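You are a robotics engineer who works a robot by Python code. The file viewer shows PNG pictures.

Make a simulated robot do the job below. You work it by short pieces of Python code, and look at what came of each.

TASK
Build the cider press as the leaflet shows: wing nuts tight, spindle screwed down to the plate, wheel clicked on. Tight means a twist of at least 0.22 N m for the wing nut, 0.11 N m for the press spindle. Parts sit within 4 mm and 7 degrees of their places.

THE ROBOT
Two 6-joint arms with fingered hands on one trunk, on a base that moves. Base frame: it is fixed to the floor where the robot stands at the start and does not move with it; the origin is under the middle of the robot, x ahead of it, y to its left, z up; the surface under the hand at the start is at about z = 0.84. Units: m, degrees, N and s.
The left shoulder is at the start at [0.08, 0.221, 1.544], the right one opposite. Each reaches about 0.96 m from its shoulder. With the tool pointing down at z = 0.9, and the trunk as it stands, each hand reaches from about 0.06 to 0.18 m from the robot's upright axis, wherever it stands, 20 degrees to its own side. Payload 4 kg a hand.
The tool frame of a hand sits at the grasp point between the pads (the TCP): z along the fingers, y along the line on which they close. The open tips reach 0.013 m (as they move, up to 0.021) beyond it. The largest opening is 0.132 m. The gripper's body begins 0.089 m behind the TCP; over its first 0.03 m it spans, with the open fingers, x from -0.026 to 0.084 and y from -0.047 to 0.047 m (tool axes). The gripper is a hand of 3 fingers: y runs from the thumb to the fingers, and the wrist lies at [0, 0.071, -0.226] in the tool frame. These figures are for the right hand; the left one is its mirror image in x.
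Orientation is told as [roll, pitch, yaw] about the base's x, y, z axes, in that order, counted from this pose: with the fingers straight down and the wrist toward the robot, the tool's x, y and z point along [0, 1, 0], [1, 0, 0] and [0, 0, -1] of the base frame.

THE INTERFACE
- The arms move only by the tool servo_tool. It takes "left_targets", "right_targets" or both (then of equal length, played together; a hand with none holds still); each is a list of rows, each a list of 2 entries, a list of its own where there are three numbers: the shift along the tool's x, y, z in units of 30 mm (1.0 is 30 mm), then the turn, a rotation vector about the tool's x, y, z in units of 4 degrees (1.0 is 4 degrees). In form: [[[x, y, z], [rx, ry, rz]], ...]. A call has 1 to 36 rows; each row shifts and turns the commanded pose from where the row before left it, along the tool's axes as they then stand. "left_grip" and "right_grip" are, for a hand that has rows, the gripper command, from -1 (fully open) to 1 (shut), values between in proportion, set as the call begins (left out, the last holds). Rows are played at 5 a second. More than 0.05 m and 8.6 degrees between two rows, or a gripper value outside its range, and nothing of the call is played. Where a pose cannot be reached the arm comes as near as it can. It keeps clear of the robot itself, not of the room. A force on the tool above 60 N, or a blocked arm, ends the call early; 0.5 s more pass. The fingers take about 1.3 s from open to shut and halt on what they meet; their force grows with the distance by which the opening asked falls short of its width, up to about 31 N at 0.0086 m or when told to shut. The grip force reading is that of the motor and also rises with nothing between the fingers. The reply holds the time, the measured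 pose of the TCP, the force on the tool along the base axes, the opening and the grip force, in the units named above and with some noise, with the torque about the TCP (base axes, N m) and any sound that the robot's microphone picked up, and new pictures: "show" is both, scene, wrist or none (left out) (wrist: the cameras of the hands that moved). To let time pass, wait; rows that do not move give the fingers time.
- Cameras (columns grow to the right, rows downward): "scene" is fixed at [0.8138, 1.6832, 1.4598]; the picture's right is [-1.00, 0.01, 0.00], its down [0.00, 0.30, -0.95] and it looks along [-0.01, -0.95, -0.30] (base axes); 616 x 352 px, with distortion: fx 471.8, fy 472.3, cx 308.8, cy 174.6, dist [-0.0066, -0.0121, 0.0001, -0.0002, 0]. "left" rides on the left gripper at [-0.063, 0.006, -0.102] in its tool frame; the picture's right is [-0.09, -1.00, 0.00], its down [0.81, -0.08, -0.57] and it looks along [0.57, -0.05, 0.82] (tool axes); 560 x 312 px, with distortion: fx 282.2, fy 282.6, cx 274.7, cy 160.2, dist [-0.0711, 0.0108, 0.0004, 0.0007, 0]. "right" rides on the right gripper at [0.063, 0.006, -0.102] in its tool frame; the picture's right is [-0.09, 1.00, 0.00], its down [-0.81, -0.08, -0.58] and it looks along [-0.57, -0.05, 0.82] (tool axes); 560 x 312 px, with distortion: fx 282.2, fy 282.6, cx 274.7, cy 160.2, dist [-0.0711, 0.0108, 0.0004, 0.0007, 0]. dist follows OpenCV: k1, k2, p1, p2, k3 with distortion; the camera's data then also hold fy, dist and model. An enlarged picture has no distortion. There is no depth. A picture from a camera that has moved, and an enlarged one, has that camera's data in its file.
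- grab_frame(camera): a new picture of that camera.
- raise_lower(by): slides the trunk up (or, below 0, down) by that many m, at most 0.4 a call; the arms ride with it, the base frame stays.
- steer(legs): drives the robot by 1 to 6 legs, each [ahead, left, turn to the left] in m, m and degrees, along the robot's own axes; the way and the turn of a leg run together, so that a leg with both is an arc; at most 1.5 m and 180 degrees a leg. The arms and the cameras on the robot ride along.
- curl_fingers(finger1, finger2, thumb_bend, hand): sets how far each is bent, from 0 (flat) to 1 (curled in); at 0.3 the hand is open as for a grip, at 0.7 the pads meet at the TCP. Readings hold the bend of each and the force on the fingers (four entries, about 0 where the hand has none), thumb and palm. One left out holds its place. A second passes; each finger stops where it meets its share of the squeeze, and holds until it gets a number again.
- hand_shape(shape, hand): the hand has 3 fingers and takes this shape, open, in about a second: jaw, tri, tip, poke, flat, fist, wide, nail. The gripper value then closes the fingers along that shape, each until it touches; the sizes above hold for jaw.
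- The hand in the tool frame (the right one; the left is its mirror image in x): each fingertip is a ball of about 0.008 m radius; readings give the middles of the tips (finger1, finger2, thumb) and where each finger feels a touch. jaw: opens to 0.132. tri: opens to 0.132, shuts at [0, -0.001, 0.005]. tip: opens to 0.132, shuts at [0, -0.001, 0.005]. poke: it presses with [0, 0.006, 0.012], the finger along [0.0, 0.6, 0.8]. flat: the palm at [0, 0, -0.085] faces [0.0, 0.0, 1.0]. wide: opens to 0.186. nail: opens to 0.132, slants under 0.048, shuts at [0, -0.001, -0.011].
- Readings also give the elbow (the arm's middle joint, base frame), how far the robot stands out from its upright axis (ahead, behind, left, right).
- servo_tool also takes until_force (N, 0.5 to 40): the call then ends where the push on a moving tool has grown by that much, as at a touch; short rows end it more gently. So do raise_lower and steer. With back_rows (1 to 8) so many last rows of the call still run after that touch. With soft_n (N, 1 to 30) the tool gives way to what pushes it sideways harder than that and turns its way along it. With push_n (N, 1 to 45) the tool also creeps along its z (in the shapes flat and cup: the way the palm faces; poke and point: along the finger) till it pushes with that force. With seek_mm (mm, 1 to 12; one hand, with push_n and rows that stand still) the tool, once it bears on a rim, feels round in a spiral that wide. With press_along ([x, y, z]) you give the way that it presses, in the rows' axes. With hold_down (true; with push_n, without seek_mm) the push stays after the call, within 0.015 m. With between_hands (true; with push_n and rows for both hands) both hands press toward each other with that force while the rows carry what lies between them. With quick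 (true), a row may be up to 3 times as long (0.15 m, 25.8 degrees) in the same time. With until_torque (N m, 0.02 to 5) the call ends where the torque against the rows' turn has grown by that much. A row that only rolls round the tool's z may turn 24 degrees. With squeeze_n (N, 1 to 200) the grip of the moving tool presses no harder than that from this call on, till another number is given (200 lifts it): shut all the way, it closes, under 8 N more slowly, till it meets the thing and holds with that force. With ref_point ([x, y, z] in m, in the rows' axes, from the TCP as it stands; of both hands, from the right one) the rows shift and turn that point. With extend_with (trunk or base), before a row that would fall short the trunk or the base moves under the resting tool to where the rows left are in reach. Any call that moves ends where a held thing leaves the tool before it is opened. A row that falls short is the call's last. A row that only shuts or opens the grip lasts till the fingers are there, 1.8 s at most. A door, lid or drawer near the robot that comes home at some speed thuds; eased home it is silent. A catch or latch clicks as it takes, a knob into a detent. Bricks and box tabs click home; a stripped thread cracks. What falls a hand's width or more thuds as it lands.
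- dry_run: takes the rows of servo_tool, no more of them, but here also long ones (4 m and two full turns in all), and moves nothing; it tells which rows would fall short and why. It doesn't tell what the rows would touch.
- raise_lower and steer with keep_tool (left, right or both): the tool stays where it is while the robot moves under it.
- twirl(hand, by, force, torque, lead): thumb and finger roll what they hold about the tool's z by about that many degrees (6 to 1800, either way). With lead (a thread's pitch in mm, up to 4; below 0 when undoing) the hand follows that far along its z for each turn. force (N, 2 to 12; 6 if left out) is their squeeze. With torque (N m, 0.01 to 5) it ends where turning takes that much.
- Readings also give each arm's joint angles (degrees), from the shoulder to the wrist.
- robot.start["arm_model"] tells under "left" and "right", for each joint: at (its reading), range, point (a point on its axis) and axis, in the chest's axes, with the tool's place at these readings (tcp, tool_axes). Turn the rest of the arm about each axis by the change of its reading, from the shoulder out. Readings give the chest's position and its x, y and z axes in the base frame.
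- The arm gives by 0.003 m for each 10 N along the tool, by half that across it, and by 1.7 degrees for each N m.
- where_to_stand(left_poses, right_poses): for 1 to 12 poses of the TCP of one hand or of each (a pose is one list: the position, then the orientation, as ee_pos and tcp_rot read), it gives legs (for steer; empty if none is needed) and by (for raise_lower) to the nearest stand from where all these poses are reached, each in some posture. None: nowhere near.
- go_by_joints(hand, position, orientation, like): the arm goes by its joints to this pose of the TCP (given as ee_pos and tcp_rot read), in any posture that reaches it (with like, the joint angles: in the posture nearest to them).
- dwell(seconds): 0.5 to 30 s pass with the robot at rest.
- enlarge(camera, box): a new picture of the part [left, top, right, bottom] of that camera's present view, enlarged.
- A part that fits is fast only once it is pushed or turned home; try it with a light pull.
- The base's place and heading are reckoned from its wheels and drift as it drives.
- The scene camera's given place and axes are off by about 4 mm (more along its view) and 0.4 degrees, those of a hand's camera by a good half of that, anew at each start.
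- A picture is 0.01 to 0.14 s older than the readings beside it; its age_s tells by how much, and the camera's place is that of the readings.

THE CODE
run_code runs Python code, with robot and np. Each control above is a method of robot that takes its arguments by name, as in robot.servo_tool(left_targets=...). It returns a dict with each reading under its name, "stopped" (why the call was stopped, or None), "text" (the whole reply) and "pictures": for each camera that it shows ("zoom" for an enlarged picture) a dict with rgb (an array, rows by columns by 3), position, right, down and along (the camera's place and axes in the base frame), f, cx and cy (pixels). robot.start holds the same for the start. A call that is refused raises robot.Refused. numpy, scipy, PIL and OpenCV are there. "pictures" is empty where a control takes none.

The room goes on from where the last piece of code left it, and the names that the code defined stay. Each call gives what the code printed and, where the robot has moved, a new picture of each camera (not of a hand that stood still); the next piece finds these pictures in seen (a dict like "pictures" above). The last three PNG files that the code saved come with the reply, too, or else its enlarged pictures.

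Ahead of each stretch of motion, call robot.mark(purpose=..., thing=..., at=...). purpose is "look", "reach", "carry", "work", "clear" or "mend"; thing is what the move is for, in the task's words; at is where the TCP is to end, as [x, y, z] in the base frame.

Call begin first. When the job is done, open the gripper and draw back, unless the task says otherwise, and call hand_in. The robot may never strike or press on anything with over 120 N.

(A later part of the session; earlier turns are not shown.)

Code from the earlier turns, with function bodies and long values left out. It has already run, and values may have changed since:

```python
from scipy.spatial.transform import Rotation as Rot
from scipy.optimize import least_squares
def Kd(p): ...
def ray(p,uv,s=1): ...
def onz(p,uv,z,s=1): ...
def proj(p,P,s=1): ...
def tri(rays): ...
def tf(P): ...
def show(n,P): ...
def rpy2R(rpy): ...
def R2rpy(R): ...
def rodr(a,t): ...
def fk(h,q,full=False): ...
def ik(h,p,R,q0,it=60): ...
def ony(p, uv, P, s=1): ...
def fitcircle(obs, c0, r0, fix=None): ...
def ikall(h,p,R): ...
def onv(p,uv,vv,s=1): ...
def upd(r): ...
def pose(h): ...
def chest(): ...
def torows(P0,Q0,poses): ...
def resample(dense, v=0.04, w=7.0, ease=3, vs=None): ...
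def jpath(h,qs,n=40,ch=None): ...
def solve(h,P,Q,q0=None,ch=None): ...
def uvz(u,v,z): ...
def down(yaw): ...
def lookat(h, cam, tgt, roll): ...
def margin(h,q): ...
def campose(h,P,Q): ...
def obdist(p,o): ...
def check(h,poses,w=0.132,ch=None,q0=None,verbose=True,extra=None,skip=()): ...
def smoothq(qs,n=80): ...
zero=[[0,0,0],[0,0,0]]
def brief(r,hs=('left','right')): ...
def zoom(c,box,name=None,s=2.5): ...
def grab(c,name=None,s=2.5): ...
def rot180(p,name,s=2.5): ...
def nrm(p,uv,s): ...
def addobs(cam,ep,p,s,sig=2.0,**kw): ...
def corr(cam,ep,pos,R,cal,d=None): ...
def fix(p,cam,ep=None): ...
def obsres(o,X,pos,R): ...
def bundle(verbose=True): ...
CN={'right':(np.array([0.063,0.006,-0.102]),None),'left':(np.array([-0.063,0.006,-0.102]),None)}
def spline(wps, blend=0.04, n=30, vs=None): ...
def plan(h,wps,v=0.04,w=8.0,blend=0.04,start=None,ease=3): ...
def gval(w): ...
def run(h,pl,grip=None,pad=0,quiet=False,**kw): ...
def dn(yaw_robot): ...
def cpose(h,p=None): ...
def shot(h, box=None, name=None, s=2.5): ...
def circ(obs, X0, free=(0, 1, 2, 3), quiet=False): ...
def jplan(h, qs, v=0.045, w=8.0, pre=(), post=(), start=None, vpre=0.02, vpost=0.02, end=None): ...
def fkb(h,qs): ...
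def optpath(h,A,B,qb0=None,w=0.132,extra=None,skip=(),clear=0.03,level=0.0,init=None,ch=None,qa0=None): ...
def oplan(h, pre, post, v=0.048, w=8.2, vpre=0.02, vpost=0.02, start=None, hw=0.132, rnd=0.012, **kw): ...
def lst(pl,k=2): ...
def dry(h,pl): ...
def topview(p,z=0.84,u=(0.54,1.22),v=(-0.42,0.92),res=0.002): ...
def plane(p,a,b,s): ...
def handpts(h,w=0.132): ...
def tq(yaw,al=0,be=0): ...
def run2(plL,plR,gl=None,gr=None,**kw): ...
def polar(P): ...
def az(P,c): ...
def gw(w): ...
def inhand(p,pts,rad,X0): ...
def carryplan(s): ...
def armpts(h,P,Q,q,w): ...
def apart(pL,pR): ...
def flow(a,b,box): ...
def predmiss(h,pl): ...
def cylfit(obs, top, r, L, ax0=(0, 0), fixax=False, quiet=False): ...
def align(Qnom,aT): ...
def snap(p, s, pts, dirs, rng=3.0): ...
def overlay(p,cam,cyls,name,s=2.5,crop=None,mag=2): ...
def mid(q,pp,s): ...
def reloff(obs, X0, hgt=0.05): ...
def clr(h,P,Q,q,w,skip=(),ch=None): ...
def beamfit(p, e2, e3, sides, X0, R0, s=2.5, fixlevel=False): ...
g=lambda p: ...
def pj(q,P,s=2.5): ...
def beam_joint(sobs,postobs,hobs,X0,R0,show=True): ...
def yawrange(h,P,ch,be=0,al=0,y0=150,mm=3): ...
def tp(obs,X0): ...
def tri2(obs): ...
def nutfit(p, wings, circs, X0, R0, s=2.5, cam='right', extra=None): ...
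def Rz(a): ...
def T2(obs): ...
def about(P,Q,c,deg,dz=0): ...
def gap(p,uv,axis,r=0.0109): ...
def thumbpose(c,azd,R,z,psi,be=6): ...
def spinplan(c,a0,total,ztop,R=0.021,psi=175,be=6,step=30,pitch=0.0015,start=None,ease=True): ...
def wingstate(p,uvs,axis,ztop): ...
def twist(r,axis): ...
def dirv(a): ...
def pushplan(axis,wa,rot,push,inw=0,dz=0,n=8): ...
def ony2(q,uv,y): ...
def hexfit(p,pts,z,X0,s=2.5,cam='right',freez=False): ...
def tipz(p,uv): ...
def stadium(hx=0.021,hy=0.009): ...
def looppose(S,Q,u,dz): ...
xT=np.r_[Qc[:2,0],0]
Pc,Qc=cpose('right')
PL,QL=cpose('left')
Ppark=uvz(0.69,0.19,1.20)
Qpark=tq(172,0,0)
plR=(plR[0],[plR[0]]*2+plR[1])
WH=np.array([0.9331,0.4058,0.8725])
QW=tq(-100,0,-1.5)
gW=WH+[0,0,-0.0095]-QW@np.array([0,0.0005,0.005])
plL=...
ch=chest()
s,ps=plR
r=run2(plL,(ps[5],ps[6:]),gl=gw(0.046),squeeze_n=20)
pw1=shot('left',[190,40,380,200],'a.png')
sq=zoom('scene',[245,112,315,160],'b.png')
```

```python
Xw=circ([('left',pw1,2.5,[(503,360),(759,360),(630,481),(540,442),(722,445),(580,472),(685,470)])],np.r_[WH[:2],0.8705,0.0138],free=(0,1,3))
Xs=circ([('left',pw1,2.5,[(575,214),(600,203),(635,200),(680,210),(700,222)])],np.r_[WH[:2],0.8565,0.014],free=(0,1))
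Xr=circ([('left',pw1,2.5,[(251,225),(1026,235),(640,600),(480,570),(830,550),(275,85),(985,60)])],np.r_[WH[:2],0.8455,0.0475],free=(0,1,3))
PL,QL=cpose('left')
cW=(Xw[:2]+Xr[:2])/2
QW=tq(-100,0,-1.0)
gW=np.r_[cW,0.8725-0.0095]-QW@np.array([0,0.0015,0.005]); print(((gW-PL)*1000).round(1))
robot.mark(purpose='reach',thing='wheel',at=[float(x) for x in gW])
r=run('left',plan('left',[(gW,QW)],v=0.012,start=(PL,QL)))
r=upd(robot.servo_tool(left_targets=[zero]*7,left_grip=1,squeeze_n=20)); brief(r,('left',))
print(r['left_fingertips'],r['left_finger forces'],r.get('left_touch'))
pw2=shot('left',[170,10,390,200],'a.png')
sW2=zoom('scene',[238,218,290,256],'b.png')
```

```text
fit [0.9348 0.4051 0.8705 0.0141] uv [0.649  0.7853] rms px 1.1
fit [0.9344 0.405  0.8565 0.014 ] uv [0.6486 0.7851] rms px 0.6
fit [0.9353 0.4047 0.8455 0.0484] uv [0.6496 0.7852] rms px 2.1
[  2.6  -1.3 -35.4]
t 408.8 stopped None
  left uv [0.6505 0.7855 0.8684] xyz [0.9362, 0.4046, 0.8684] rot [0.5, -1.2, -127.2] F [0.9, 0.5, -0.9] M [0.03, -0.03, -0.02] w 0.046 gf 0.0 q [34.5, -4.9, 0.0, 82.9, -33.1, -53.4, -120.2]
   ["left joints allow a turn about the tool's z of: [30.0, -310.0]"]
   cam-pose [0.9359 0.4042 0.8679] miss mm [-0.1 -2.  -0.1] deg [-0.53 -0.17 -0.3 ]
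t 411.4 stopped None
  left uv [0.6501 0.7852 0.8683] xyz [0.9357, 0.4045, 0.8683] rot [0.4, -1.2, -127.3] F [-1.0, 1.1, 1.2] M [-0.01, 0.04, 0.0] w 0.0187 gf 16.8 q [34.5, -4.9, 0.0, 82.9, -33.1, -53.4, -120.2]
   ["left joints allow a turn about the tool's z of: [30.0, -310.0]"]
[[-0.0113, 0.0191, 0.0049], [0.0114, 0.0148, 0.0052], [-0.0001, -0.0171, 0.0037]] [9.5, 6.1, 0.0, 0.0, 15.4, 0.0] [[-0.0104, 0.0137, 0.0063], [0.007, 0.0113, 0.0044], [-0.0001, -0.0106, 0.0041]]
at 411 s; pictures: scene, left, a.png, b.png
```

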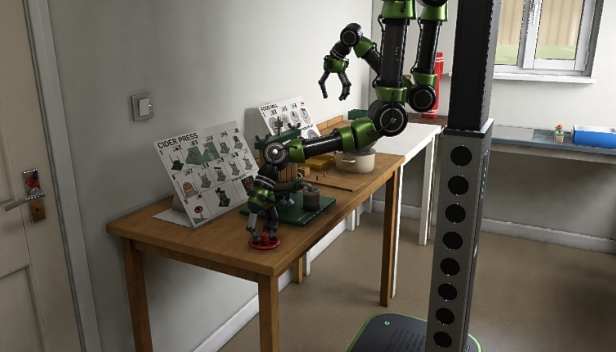

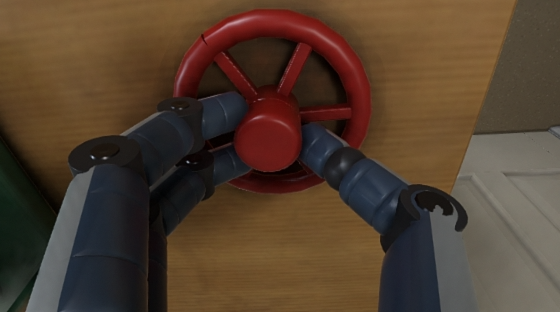

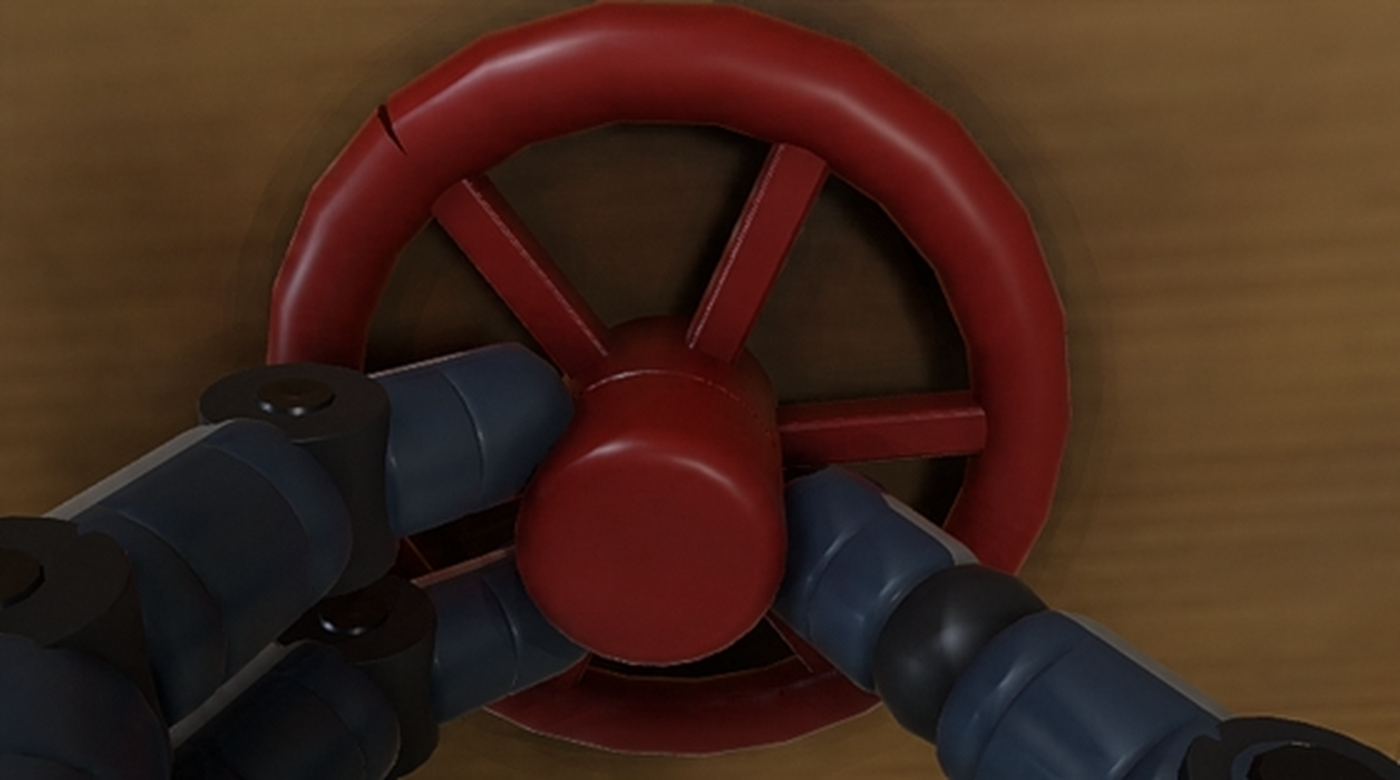

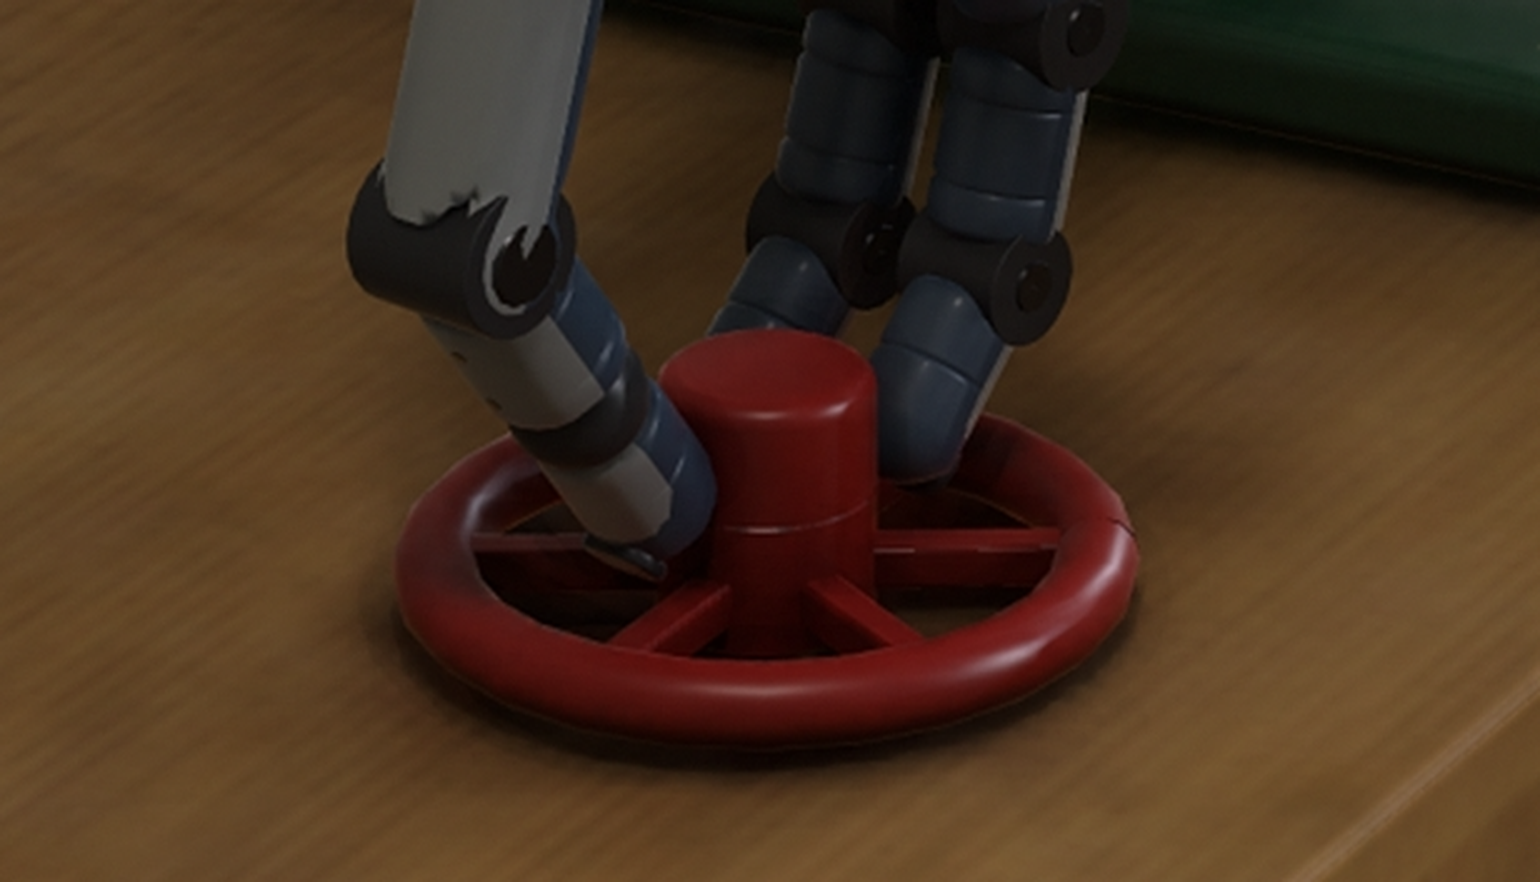

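```python
PL,QL=cpose('left')
wtop=[(515,548),(787,545),(650,665),(556,630),(745,632),(600,656),(705,656)]
Xw=circ([('left',pw2,2.5,wtop)],np.r_[cW,0.8705,0.0141],free=(0,1,3))
Xr=circ([('left',pw2,2.5,[(268,350),(1071,400),(660,2),(690,754),(400,88),(930,90),(1030,560)])],np.r_[cW,0.8455,0.0484],free=(0,1,3))
wB=QL.T@(np.r_[(Xw[:2]+Xr[:2])/2,0.8405]-PL); aW=QL.T@np.array([0,0,-1.]); print(wB,aW)
qs=fix(sq,'scene'); st=ony2(qs,(748,76),0.1042); hxz=ony2(qs,(749,162),0.1042); print('stub top',st,'hex top',hxz)
STB=np.array([0.8994,0.1042,1.1668])
Qh=align(dn(-150),aW); Ph=STB+[0,0,0.008]-Qh@wB; print(tf(Ph))
exW=np.array([np.r_[wB+np.array([0.043*np.cos(t),0.043*np.sin(t),-0.005]),0.006] for t in np.linspace(0,2*np.pi,17)[:-1]]+[np.r_[wB+[0,0,-0.012],0.013]]+[np.r_[wB+np.array([0.026*np.cos(t),0.026*np.sin(t),-0.005]),0.005] for t in np.linspace(0,2*np.pi,9)[:-1]])
plW=oplan('left',[(PL+[0,0,0.025],QL)],[(Ph+[0,0,0.016],Qh),(Ph,Qh)],hw=0.03,extra=exW,skip=['wall','leaf2','wheel','handle'],v=0.045,vpre=0.015,vpost=0.012,start=(PL,QL),clear=0.03,init=uvz(-0.03,0.03,0.1),level=0.5)
check('left',plW[1][3:-3],w=0.03,extra=exW,skip=['wheel']); lst(plW,2); dry('left',plW)
apart(plW[1],[cpose('right')]*len(plW[1]))
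```

```text
fit [0.9337 0.4034 0.8705 0.0143] uv [0.6488 0.7833] rms px 0.9
fit [0.9348 0.404  0.8455 0.0492] uv [0.6495 0.7843] rms px 3.5
[-0.0008  0.0004  0.0273] [-0.0067 -0.023   0.9997]
stub top [0.8997 0.1042 1.1676] hex top [0.8998 0.1042 1.1517]
[0.7553 0.5011 1.202 ]
left 13 rows; ik err 0.0000 margin 6 jump 11 q [ -10.    8.    0.  131.  -25. -106. -153.] [('spin', (0.025, 12)), ('nutL', (0.029, 7)), ('beamP', (0.04, 6)), ('table', (0.046, 0)), ('postL', (0.046, 7))]
    [0.65  0.785 0.872] [   0.   -1. -100.]
    [0.65  0.783 0.896] [   0.   -1. -101.]
    [0.65  0.754 0.946] [   0.   -1. -106.]
    [0.648 0.71  1.019] [   0.   -0. -115.]
    [0.646 0.668 1.092] [  -0.   -0. -123.]
    [0.658 0.624 1.164] [  -0.   -0. -131.]
    [0.696 0.569 1.216] [   1.   -0. -140.]
    [0.74  0.519 1.224] [   1.   -1. -148.]
    [0.755 0.501 1.213] [   0.   -1. -150.]
    [0.755 0.501 1.202] [   0.   -1. -150.]
    [0.755 0.501 1.202] [   0.   -1. -150.]
dry: ['every row is in reach']
apart [0.29 0.29 0.29 0.29 0.29 0.29 0.29 0.29 0.3  0.27 0.25 0.23 0.2  0.18 0.17 0.16 0.16 0.16 0.16]
at 411 s; pictures: scene
```

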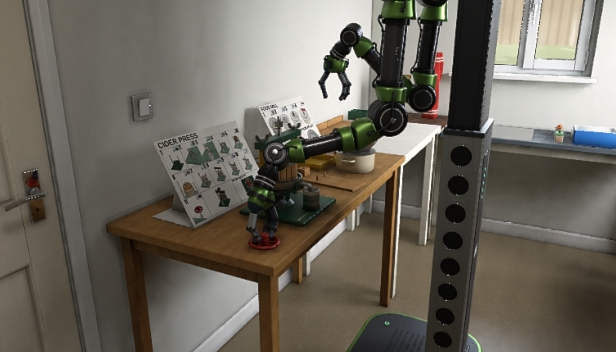

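```python
robot.mark(purpose='carry',thing='wheel',at=[float(x) for x in Ph+[0,0,-0.024]])
r=run('left',plW)
print(r['left_fingertips'],r['left_finger forces'],r.get('left_touch'))
pw3=shot('left',[170,10,390,200],'a.png')
sW3=zoom('scene',[258,103,300,132],'b.png')
```

```text
t 415.6 stopped None
  left uv [0.7584 0.501  1.2019] xyz [0.9032, 0.1021, 1.2019] rot [0.2, -1.5, -176.8] F [0.7, -0.4, -0.1] M [-0.02, 0.0, 0.0] w 0.019 gf 20.1 q [-10.6, 5.9, 0.0, 129.7, -24.6, -103.0, -151.7]
   ["left joints allow a turn about the tool's z of: [20.0, -30.0]"]
   cam-pose [0.9028 0.1024 1.2019] miss mm [ 2.4 -1.3 -0.2] deg [0.15 0.15 0.17]
[[-0.0113, 0.0191, 0.0049], [0.0114, 0.0148, 0.0052], [-0.0005, -0.0178, 0.0026]] [11.5, 8.0, 0.0, 0.1, 18.4, 0.1] [[-0.0098, 0.0142, 0.0049], [0.0073, 0.0105, 0.0045], [-0.0002, -0.0109, 0.0045]]
at 416 s; pictures: scene, left, a.png, b.png
```

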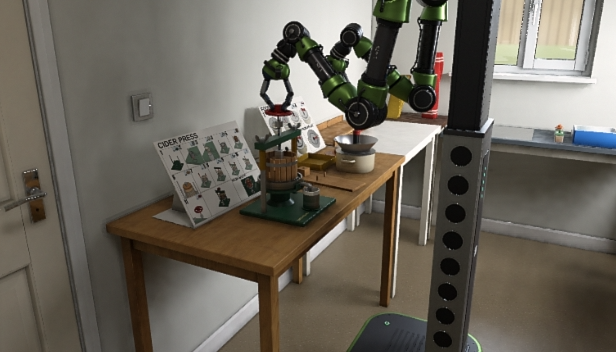

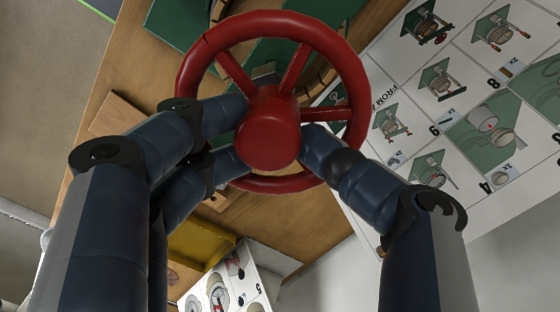

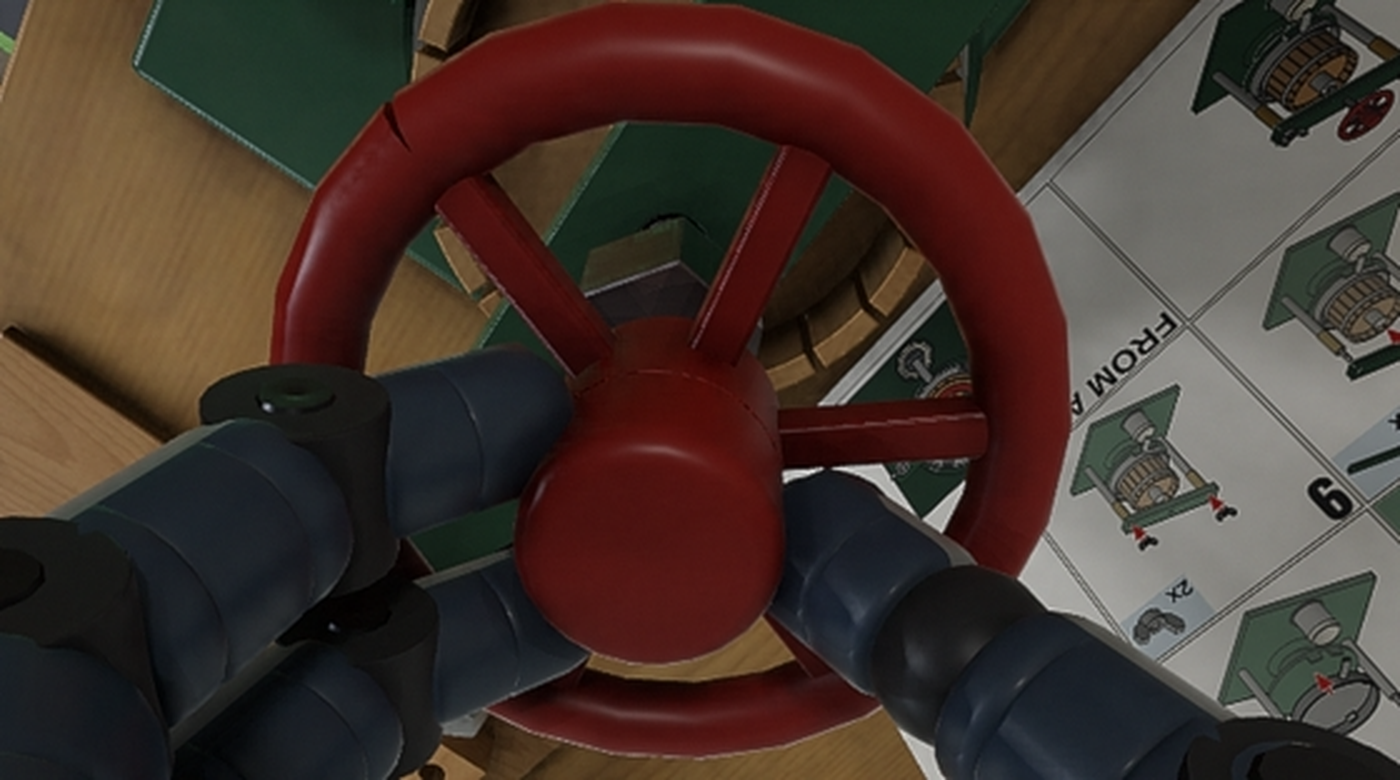

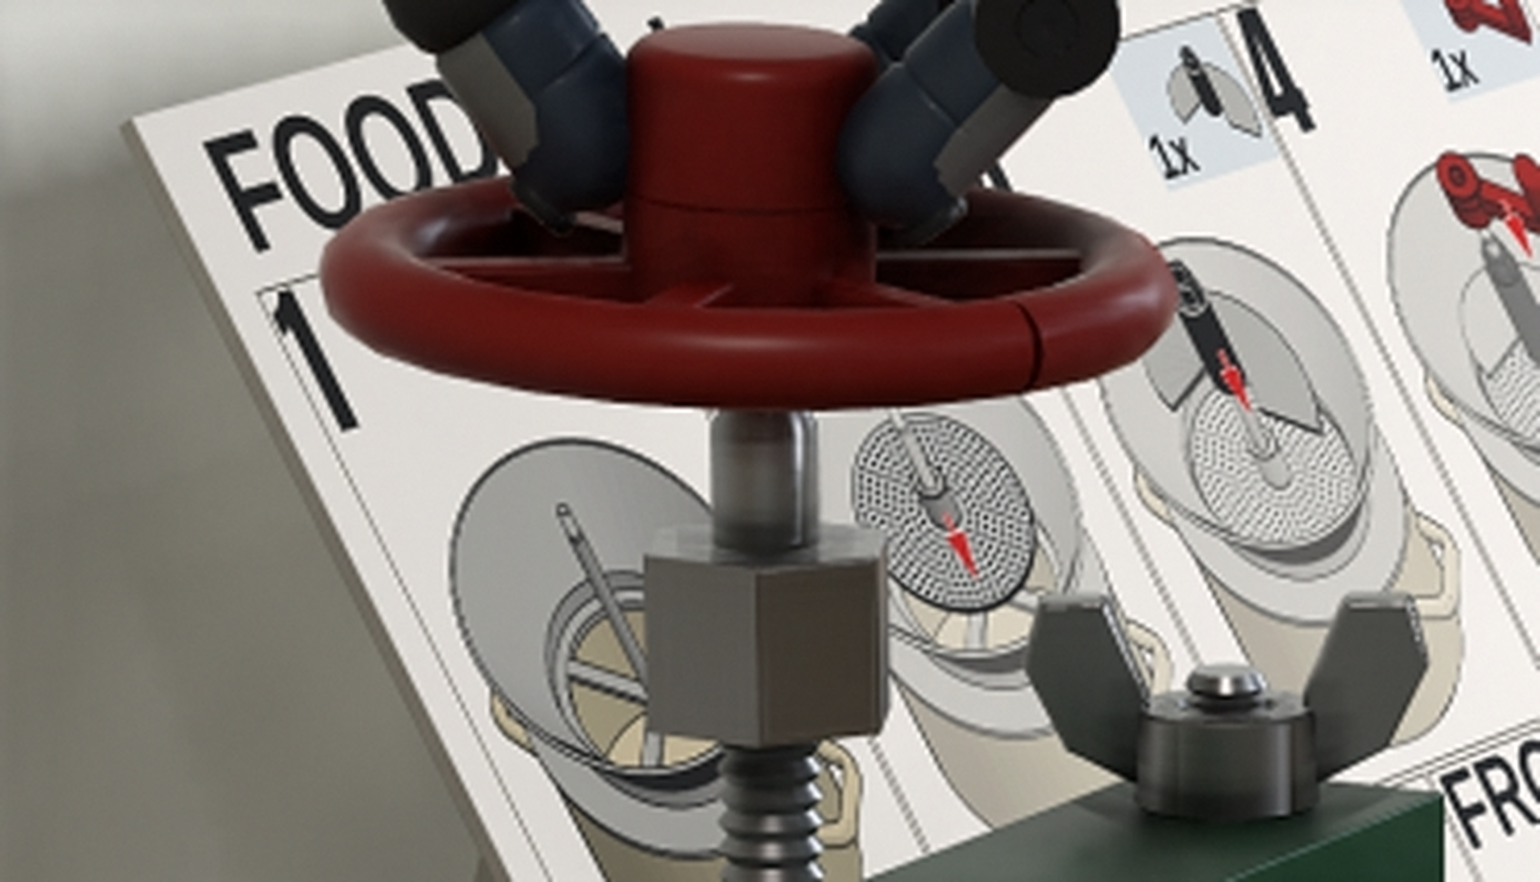

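```python
import inspect
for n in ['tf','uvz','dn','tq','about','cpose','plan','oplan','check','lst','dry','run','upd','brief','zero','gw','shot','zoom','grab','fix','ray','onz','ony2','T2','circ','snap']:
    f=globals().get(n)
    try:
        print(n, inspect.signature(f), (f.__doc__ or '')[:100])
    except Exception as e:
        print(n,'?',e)
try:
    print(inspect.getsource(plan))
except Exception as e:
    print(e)
print(cpose('left'))
print(wB,aW,STB)
print(wtop)
print(sW3.keys(), pw3.keys())
```

```text
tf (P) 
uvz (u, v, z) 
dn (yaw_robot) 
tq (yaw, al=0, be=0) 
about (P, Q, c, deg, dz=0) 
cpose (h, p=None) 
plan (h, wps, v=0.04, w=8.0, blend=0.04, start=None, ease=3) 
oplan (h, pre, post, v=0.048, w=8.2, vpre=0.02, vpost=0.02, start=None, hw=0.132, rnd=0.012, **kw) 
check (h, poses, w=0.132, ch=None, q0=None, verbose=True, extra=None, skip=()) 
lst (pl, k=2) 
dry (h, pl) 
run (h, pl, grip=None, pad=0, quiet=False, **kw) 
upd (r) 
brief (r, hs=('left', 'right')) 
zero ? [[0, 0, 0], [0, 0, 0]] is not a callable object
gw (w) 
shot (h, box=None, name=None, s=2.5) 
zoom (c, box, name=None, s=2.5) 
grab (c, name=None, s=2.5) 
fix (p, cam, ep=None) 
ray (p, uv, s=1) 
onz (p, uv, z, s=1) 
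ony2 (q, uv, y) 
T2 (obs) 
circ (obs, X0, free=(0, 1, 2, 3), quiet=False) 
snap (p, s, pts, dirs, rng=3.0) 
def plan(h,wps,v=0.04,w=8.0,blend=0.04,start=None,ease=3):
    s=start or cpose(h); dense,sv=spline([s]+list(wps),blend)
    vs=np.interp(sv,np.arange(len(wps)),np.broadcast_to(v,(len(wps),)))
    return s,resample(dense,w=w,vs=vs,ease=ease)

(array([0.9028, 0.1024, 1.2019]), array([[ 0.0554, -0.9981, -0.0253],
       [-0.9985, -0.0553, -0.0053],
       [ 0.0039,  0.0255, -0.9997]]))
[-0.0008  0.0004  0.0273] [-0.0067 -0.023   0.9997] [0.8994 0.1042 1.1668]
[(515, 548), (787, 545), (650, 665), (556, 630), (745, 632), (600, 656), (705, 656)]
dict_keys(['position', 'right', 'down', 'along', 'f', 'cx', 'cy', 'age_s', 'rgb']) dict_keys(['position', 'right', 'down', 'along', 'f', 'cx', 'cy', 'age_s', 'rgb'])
at 416 s; pictures: none, as the robot has not moved
```

```python
sW4=zoom('scene',[258,103,300,132],'sW4.png')
pw4=shot('left',[170,10,390,200],'pw4.png')
```

```text
at 416 s; pictures: sW4.png, pw4.png
```

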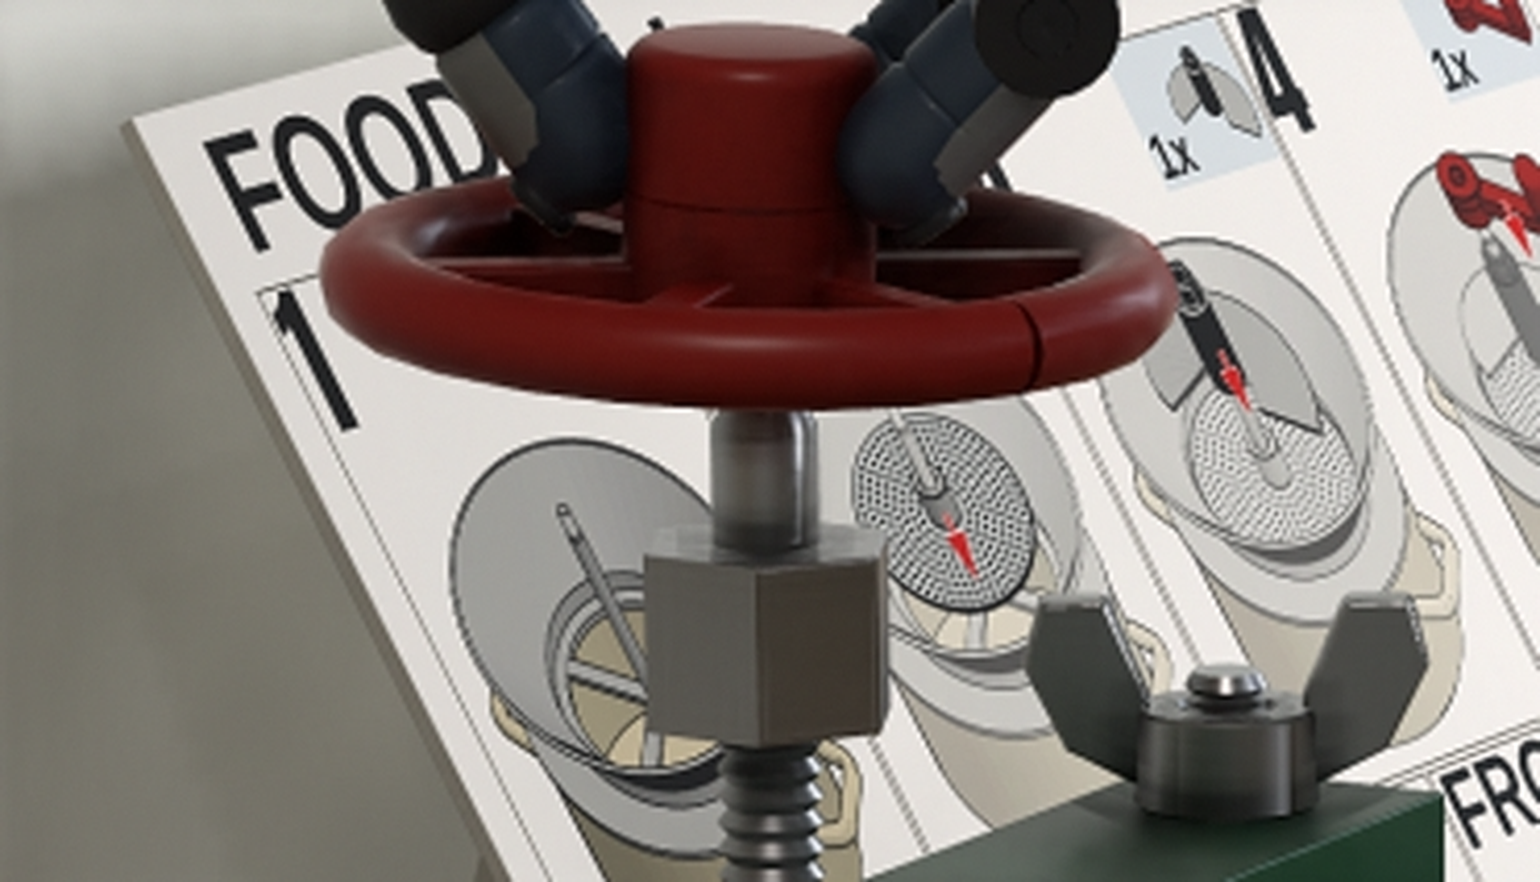

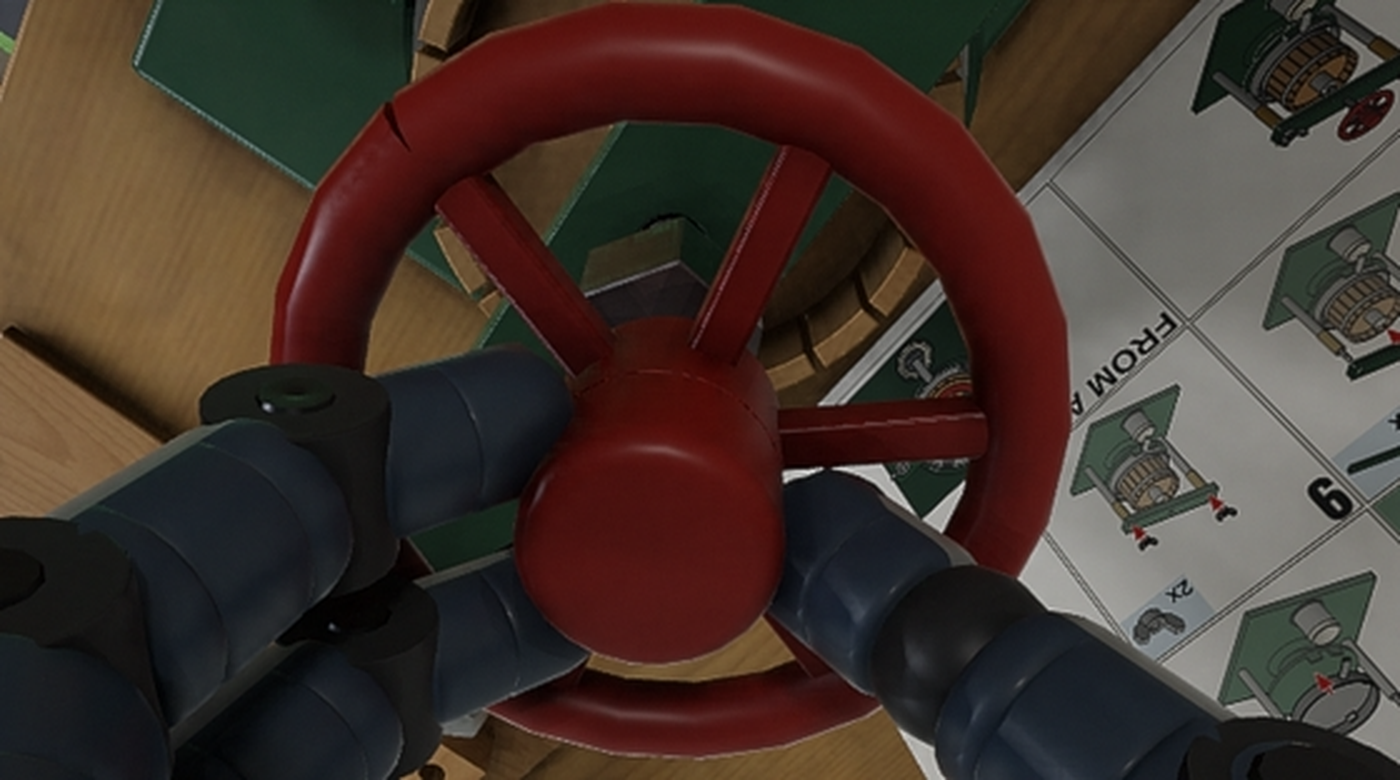

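```python
ht,e1=T2([('scene',sW4,(756,571)),('left',pw4,(681,260))]); hb,e2=T2([('scene',sW4,(762,747)),('left',pw4,(680,220))])
print('hex top corner',ht,e1,'bottom',hb,e2)
hl,e3=T2([('scene',sW4,(884,557)),('left',pw4,(583,293))]); print('hex other',hl,e3, np.linalg.norm(hl-ht))
for nm,uv in [('stub',(765,545)),('hexL',(644,556))]:
    print(nm, ony2(fix(sW4,'scene'),uv,0.1042))
ql=fix(pw4,'left'); qs=fix(sW4,'scene')
print('left cam',ql['position'],'scene',qs['position'])
P,Q=cpose('left'); print('pred wheel bottom',P+Q@wB,'axis',Q@aW)
```

```text
hex top corner [0.9006 0.1173 1.151 ] [0.0005 0.0005] bottom [0.9002 0.117  1.1312] [0.0004 0.0004]
hex other [0.8873 0.1107 1.1511] [0.001 0.001] 0.014869282162036696
stub [0.8998 0.1042 1.1513]
hexL [0.9133 0.1042 1.1501]
left cam [0.8973 0.1666 1.3048] scene [0.8114 1.6796 1.458 ]
pred wheel bottom [0.9017 0.103  1.1746] axis [-0.0027  0.0026 -1.    ]
at 416 s; pictures: none, as the robot has not moved
```

```python
pw5=shot('left',[225,52,315,132],'pw5.png')
def bright(p,name,g=0.6,s=2.5):
    from PIL import Image
    im=(255*(p['rgb']/255.)**g).astype(np.uint8); I=Image.fromarray(im); I=I.resize((int(I.width*s),int(I.height*s)),Image.BICUBIC); I.save(name)
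bright(pw5,'pw5.png')
sW5=zoom('scene',[268,103,290,125]); bright(sW5,'sW5.png',0.7)
print(pw5['rgb'].shape,sW5['rgb'].shape)
```

```text
(312, 560, 3) (353, 616, 3)
at 416 s; pictures: pw5.png, sW5.png
```

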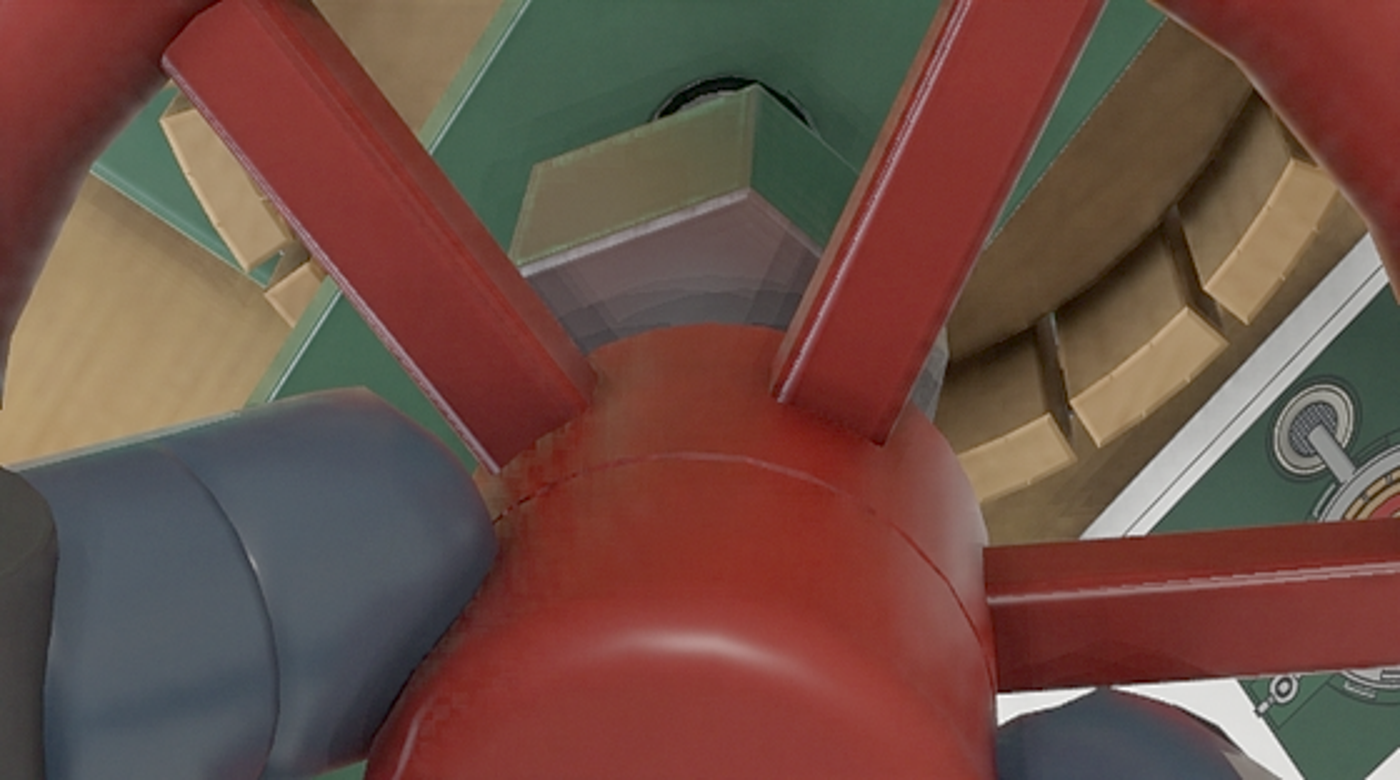

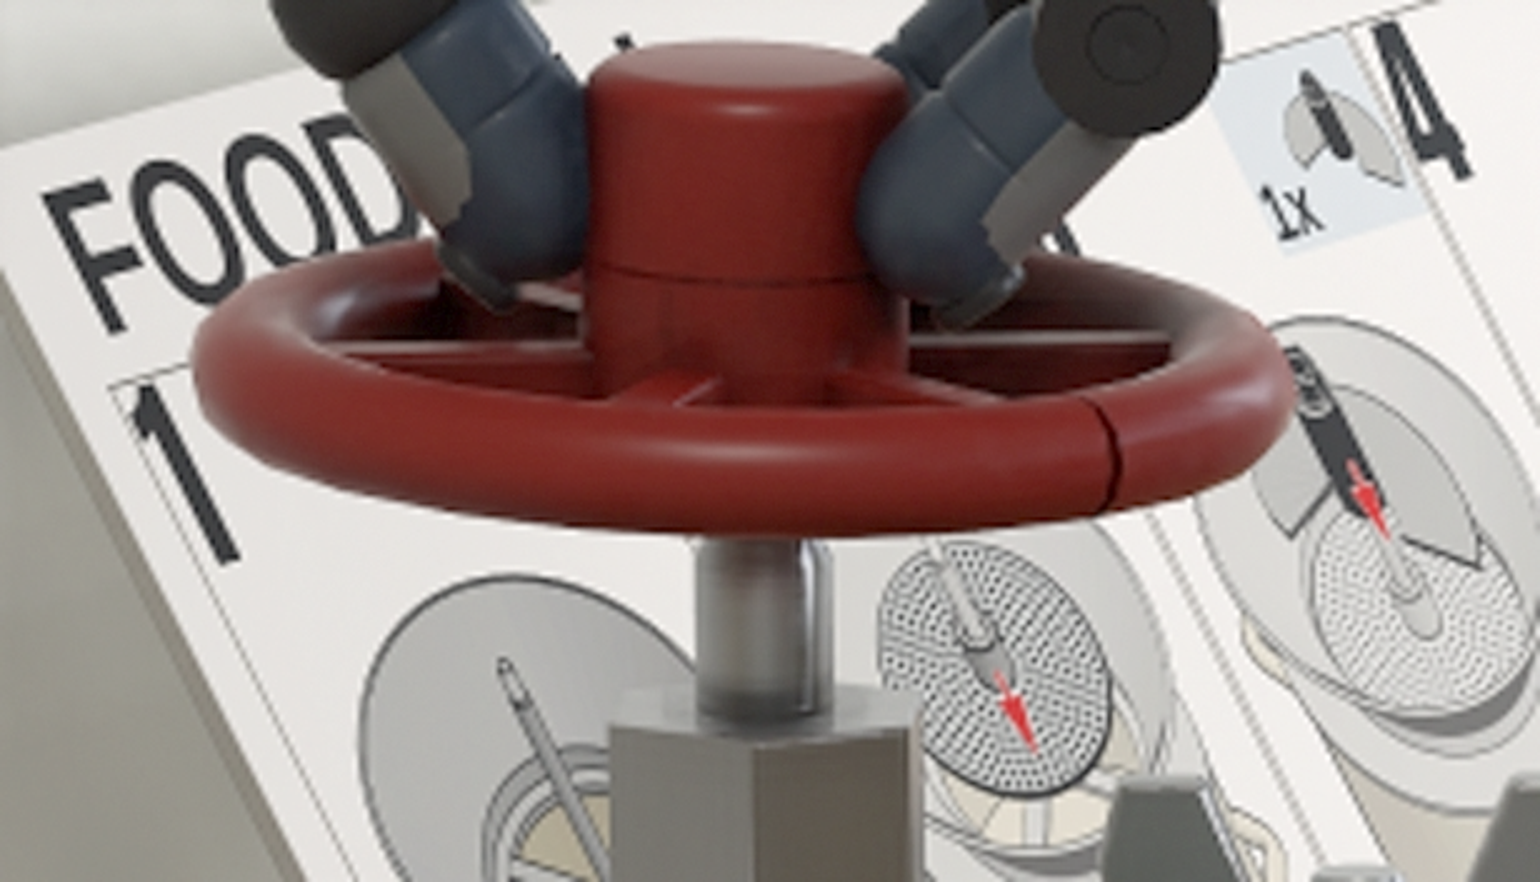

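```python
seamL=[(500,517),(550,486),(620,462),(690,455),(760,464),(830,488),(890,524),(940,573),(975,630),(995,680)]
seamS=[(590,264),(640,276),(700,283),(760,286),(820,282),(865,275)]
Xs=circ([('left',pw5,2.5,seamL),('scene',sW5,2.5,seamS)],[0.9017,0.103,1.189,0.014])
Xs2=circ([('left',pw5,2.5,seamL),('scene',sW5,2.5,seamS)],[0.9017,0.103,1.189,0.014],free=(0,1,2))
botL=[(595,350),(650,330),(710,324),(780,330),(925,420),(960,465),(980,520)]
for z in (1.172,1.174,1.176): circ([('left',pw5,2.5,botL)],[0.9017,0.103,z,0.014],free=(0,1))
ql=fix(pw5,'left'); qs=fix(sW5,'scene')
ht,e=T2([('scene',sW5,(752,742)),('left',pw5,(750,188))]); print(ht,e)
for nm,uv,z in [('topF',(750,188),1.1505),('topL',(510,262),1.1505),('topR',(948,345),1.1505),('botF',(757,84),1.1312),('botL',(533,165),1.1312)]:
    print(nm,onz(ql,uv,z,2.5))
for nm,uv in [('stubtop',(764.5,560)),('stubbot',(764.5,700)),('hubtop',(747,65)),('hubL',(586,345)),('hubR',(910,345)),('hubLt',(587,100)),('hubRt',(908,100)),('rimL',(192,365)),('rimR',(1297,385))]:
    print(nm,ony2(qs,uv,0.103))
# rim outline in the left camera, as a torus silhouette
rimL=[(272,350),(1071,400),(660,2),(690,757),(330,170),(400,92),(500,33),(860,45),(970,118),(1030,215),(1040,535),(870,712),(520,722)]
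q4=fix(pw4,'left'); q4s=fix(sW4,'scene')
rimS=[(192,365),(1297,385),(750,537),(400,503),(560,530),(950,530),(1110,512),(1220,470),(260,455),(270,270),(400,240),(1200,292),(1100,262)]
rays=[ray(q4,p,2.5) for p in rimL]+[ray(qs,p,2.5) for p in rimS]
th=np.linspace(0,2*np.pi,1440,endpoint=False)
def tor(x):
    c=x[:3]; R=Rot.from_rotvec([x[3],x[4],0]).as_matrix(); pts=c+(np.c_[np.cos(th),np.sin(th),0*th]*x[5])@R.T; out=[]
    for o,v in rays:
        d=pts-o; d=np.linalg.norm(d-np.outer(d@v,v),axis=1); out.append(d.min()-x[6])
    return np.array(out)*1000
o=least_squares(tor,[0.9017,0.103,1.181,0,0,0.043,0.005],x_scale=[1e-3]*3+[.01,.01,1e-3,1e-3]); print(o.x[:3],np.degrees(o.x[3:5]),o.x[5:],o.fun.round(2))
```

```text
fit [0.9019 0.1052 1.1892 0.0125] uv [0.7559 0.5032] rms px 16.7
fit [0.9017 0.1033 1.1888 0.014 ] uv [0.7566 0.5014] rms px 19.2
fit [0.902  0.1033 1.172  0.014 ] uv [0.7568 0.5015] rms px 1.6
fit [0.9019 0.104  1.174  0.014 ] uv [0.7564 0.5021] rms px 1.2
fit [0.9017 0.1047 1.176  0.014 ] uv [0.7559 0.5027] rms px 1.2
[0.9005 0.1175 1.1514] [0.0005 0.0005]
topF [0.901  0.1172 1.1505]
topL [0.8879 0.1108 1.1505]
topR [0.9139 0.1099 1.1505]
botF [0.901  0.1176 1.1312]
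botL [0.8876 0.1104 1.1312]
stubtop [0.8995 0.103  1.1644]
stubbot [0.8997 0.103  1.1522]
hubtop [0.9003 0.103  1.2071]
hubL [0.9145 0.103  1.183 ]
hubR [0.8867 0.103  1.183 ]
hubLt [0.914  0.103  1.2041]
hubRt [0.8866 0.103  1.2041]
rimL [0.9484 0.103  1.1813]
rimR [0.8536 0.103  1.1796]
[0.9017 0.1047 1.1809] [-3.1388 -2.1053] [0.0441 0.0035] [-0.05  0.22 -0.54  0.12 -0.01 -0.12 -0.38  0.08  0.89  0.22  0.35  0.26 -0.35 -1.19  0.68 -0.02  0.15  0.34 -0.11  0.23 -0.34 -0.2  -0.02 -0.23  0.1  -0.08]
at 416 s; pictures: none, as the robot has not moved
```

```python
Xs=circ([('left',pw5,2.5,seamL)],[0.9017,0.103,1.1888,0.014],free=(0,1))
print('seam z',ony2(qs,(760,286),0.1175))
P,Q=cpose('left'); B=P+Q@wB
Rc=Rot.from_rotvec(np.radians([1.0,1.0,0])).as_matrix()   # top leaned to +y and -x
Qn=Rc@Q; B1=B+np.array([-0.0011,-0.0009,-0.004]); P1=B1-Qn@wB
P2=P1+np.array([0,0,-0.0215])
print(P,P1,P2)
robot.mark(purpose='carry',thing='wheel',at=[float(x) for x in P2])
rows=torows(P,Q,[(P+(P1-P)*0.55,Rot.from_matrix(np.array([Q,Qn])).mean().as_matrix()),(P1,Qn)]+[(P1+(P2-P1)*k/9,Qn) for k in range(1,10)])
r=upd(robot.servo_tool(left_targets=rows,until_force=6)); brief(r,('left',))
P,Q=cpose('left'); print(P,'wheel bottom',P+Q@wB)
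sW6=zoom('scene',[258,103,300,132],'sW6.png')
```

```text
fit [0.9016 0.1033 1.1888 0.014 ] uv [0.7564 0.5013] rms px 3.5
seam z [0.8987 0.1175 1.1906]
[0.9028 0.1024 1.2019] [0.9022 0.101  1.1978] [0.9022 0.101  1.1763]
t 418.5 stopped stopped in row 11 (left hand): the force on the tool changed by as much as was asked; the commanded pose now lies on the row's line, as far along as the tool got
  left uv [0.7579 0.4994 1.1791] xyz [0.902, 0.1009, 1.1791] rot [-0.9, -2.4, -176.7] F [-0.8, -2.9, 0.0] M [-0.05, -0.02, 0.06] w 0.018 gf 19.7 q [-10.9, 4.5, 0.0, 127.1, -24.7, -100.8, -150.4]
   ["left joints allow a turn about the tool's z of: [20.0, -30.0]", 'heard: snap', "stopped in row 11 (left hand): the force on the tool changed by as much as was asked; the commanded pose now lies on the row's line, as far along as the tool got"]
[0.9022 0.101  1.1792] wheel bottom [0.9006 0.1022 1.152 ]
at 419 s; pictures: scene, left, sW6.png
```

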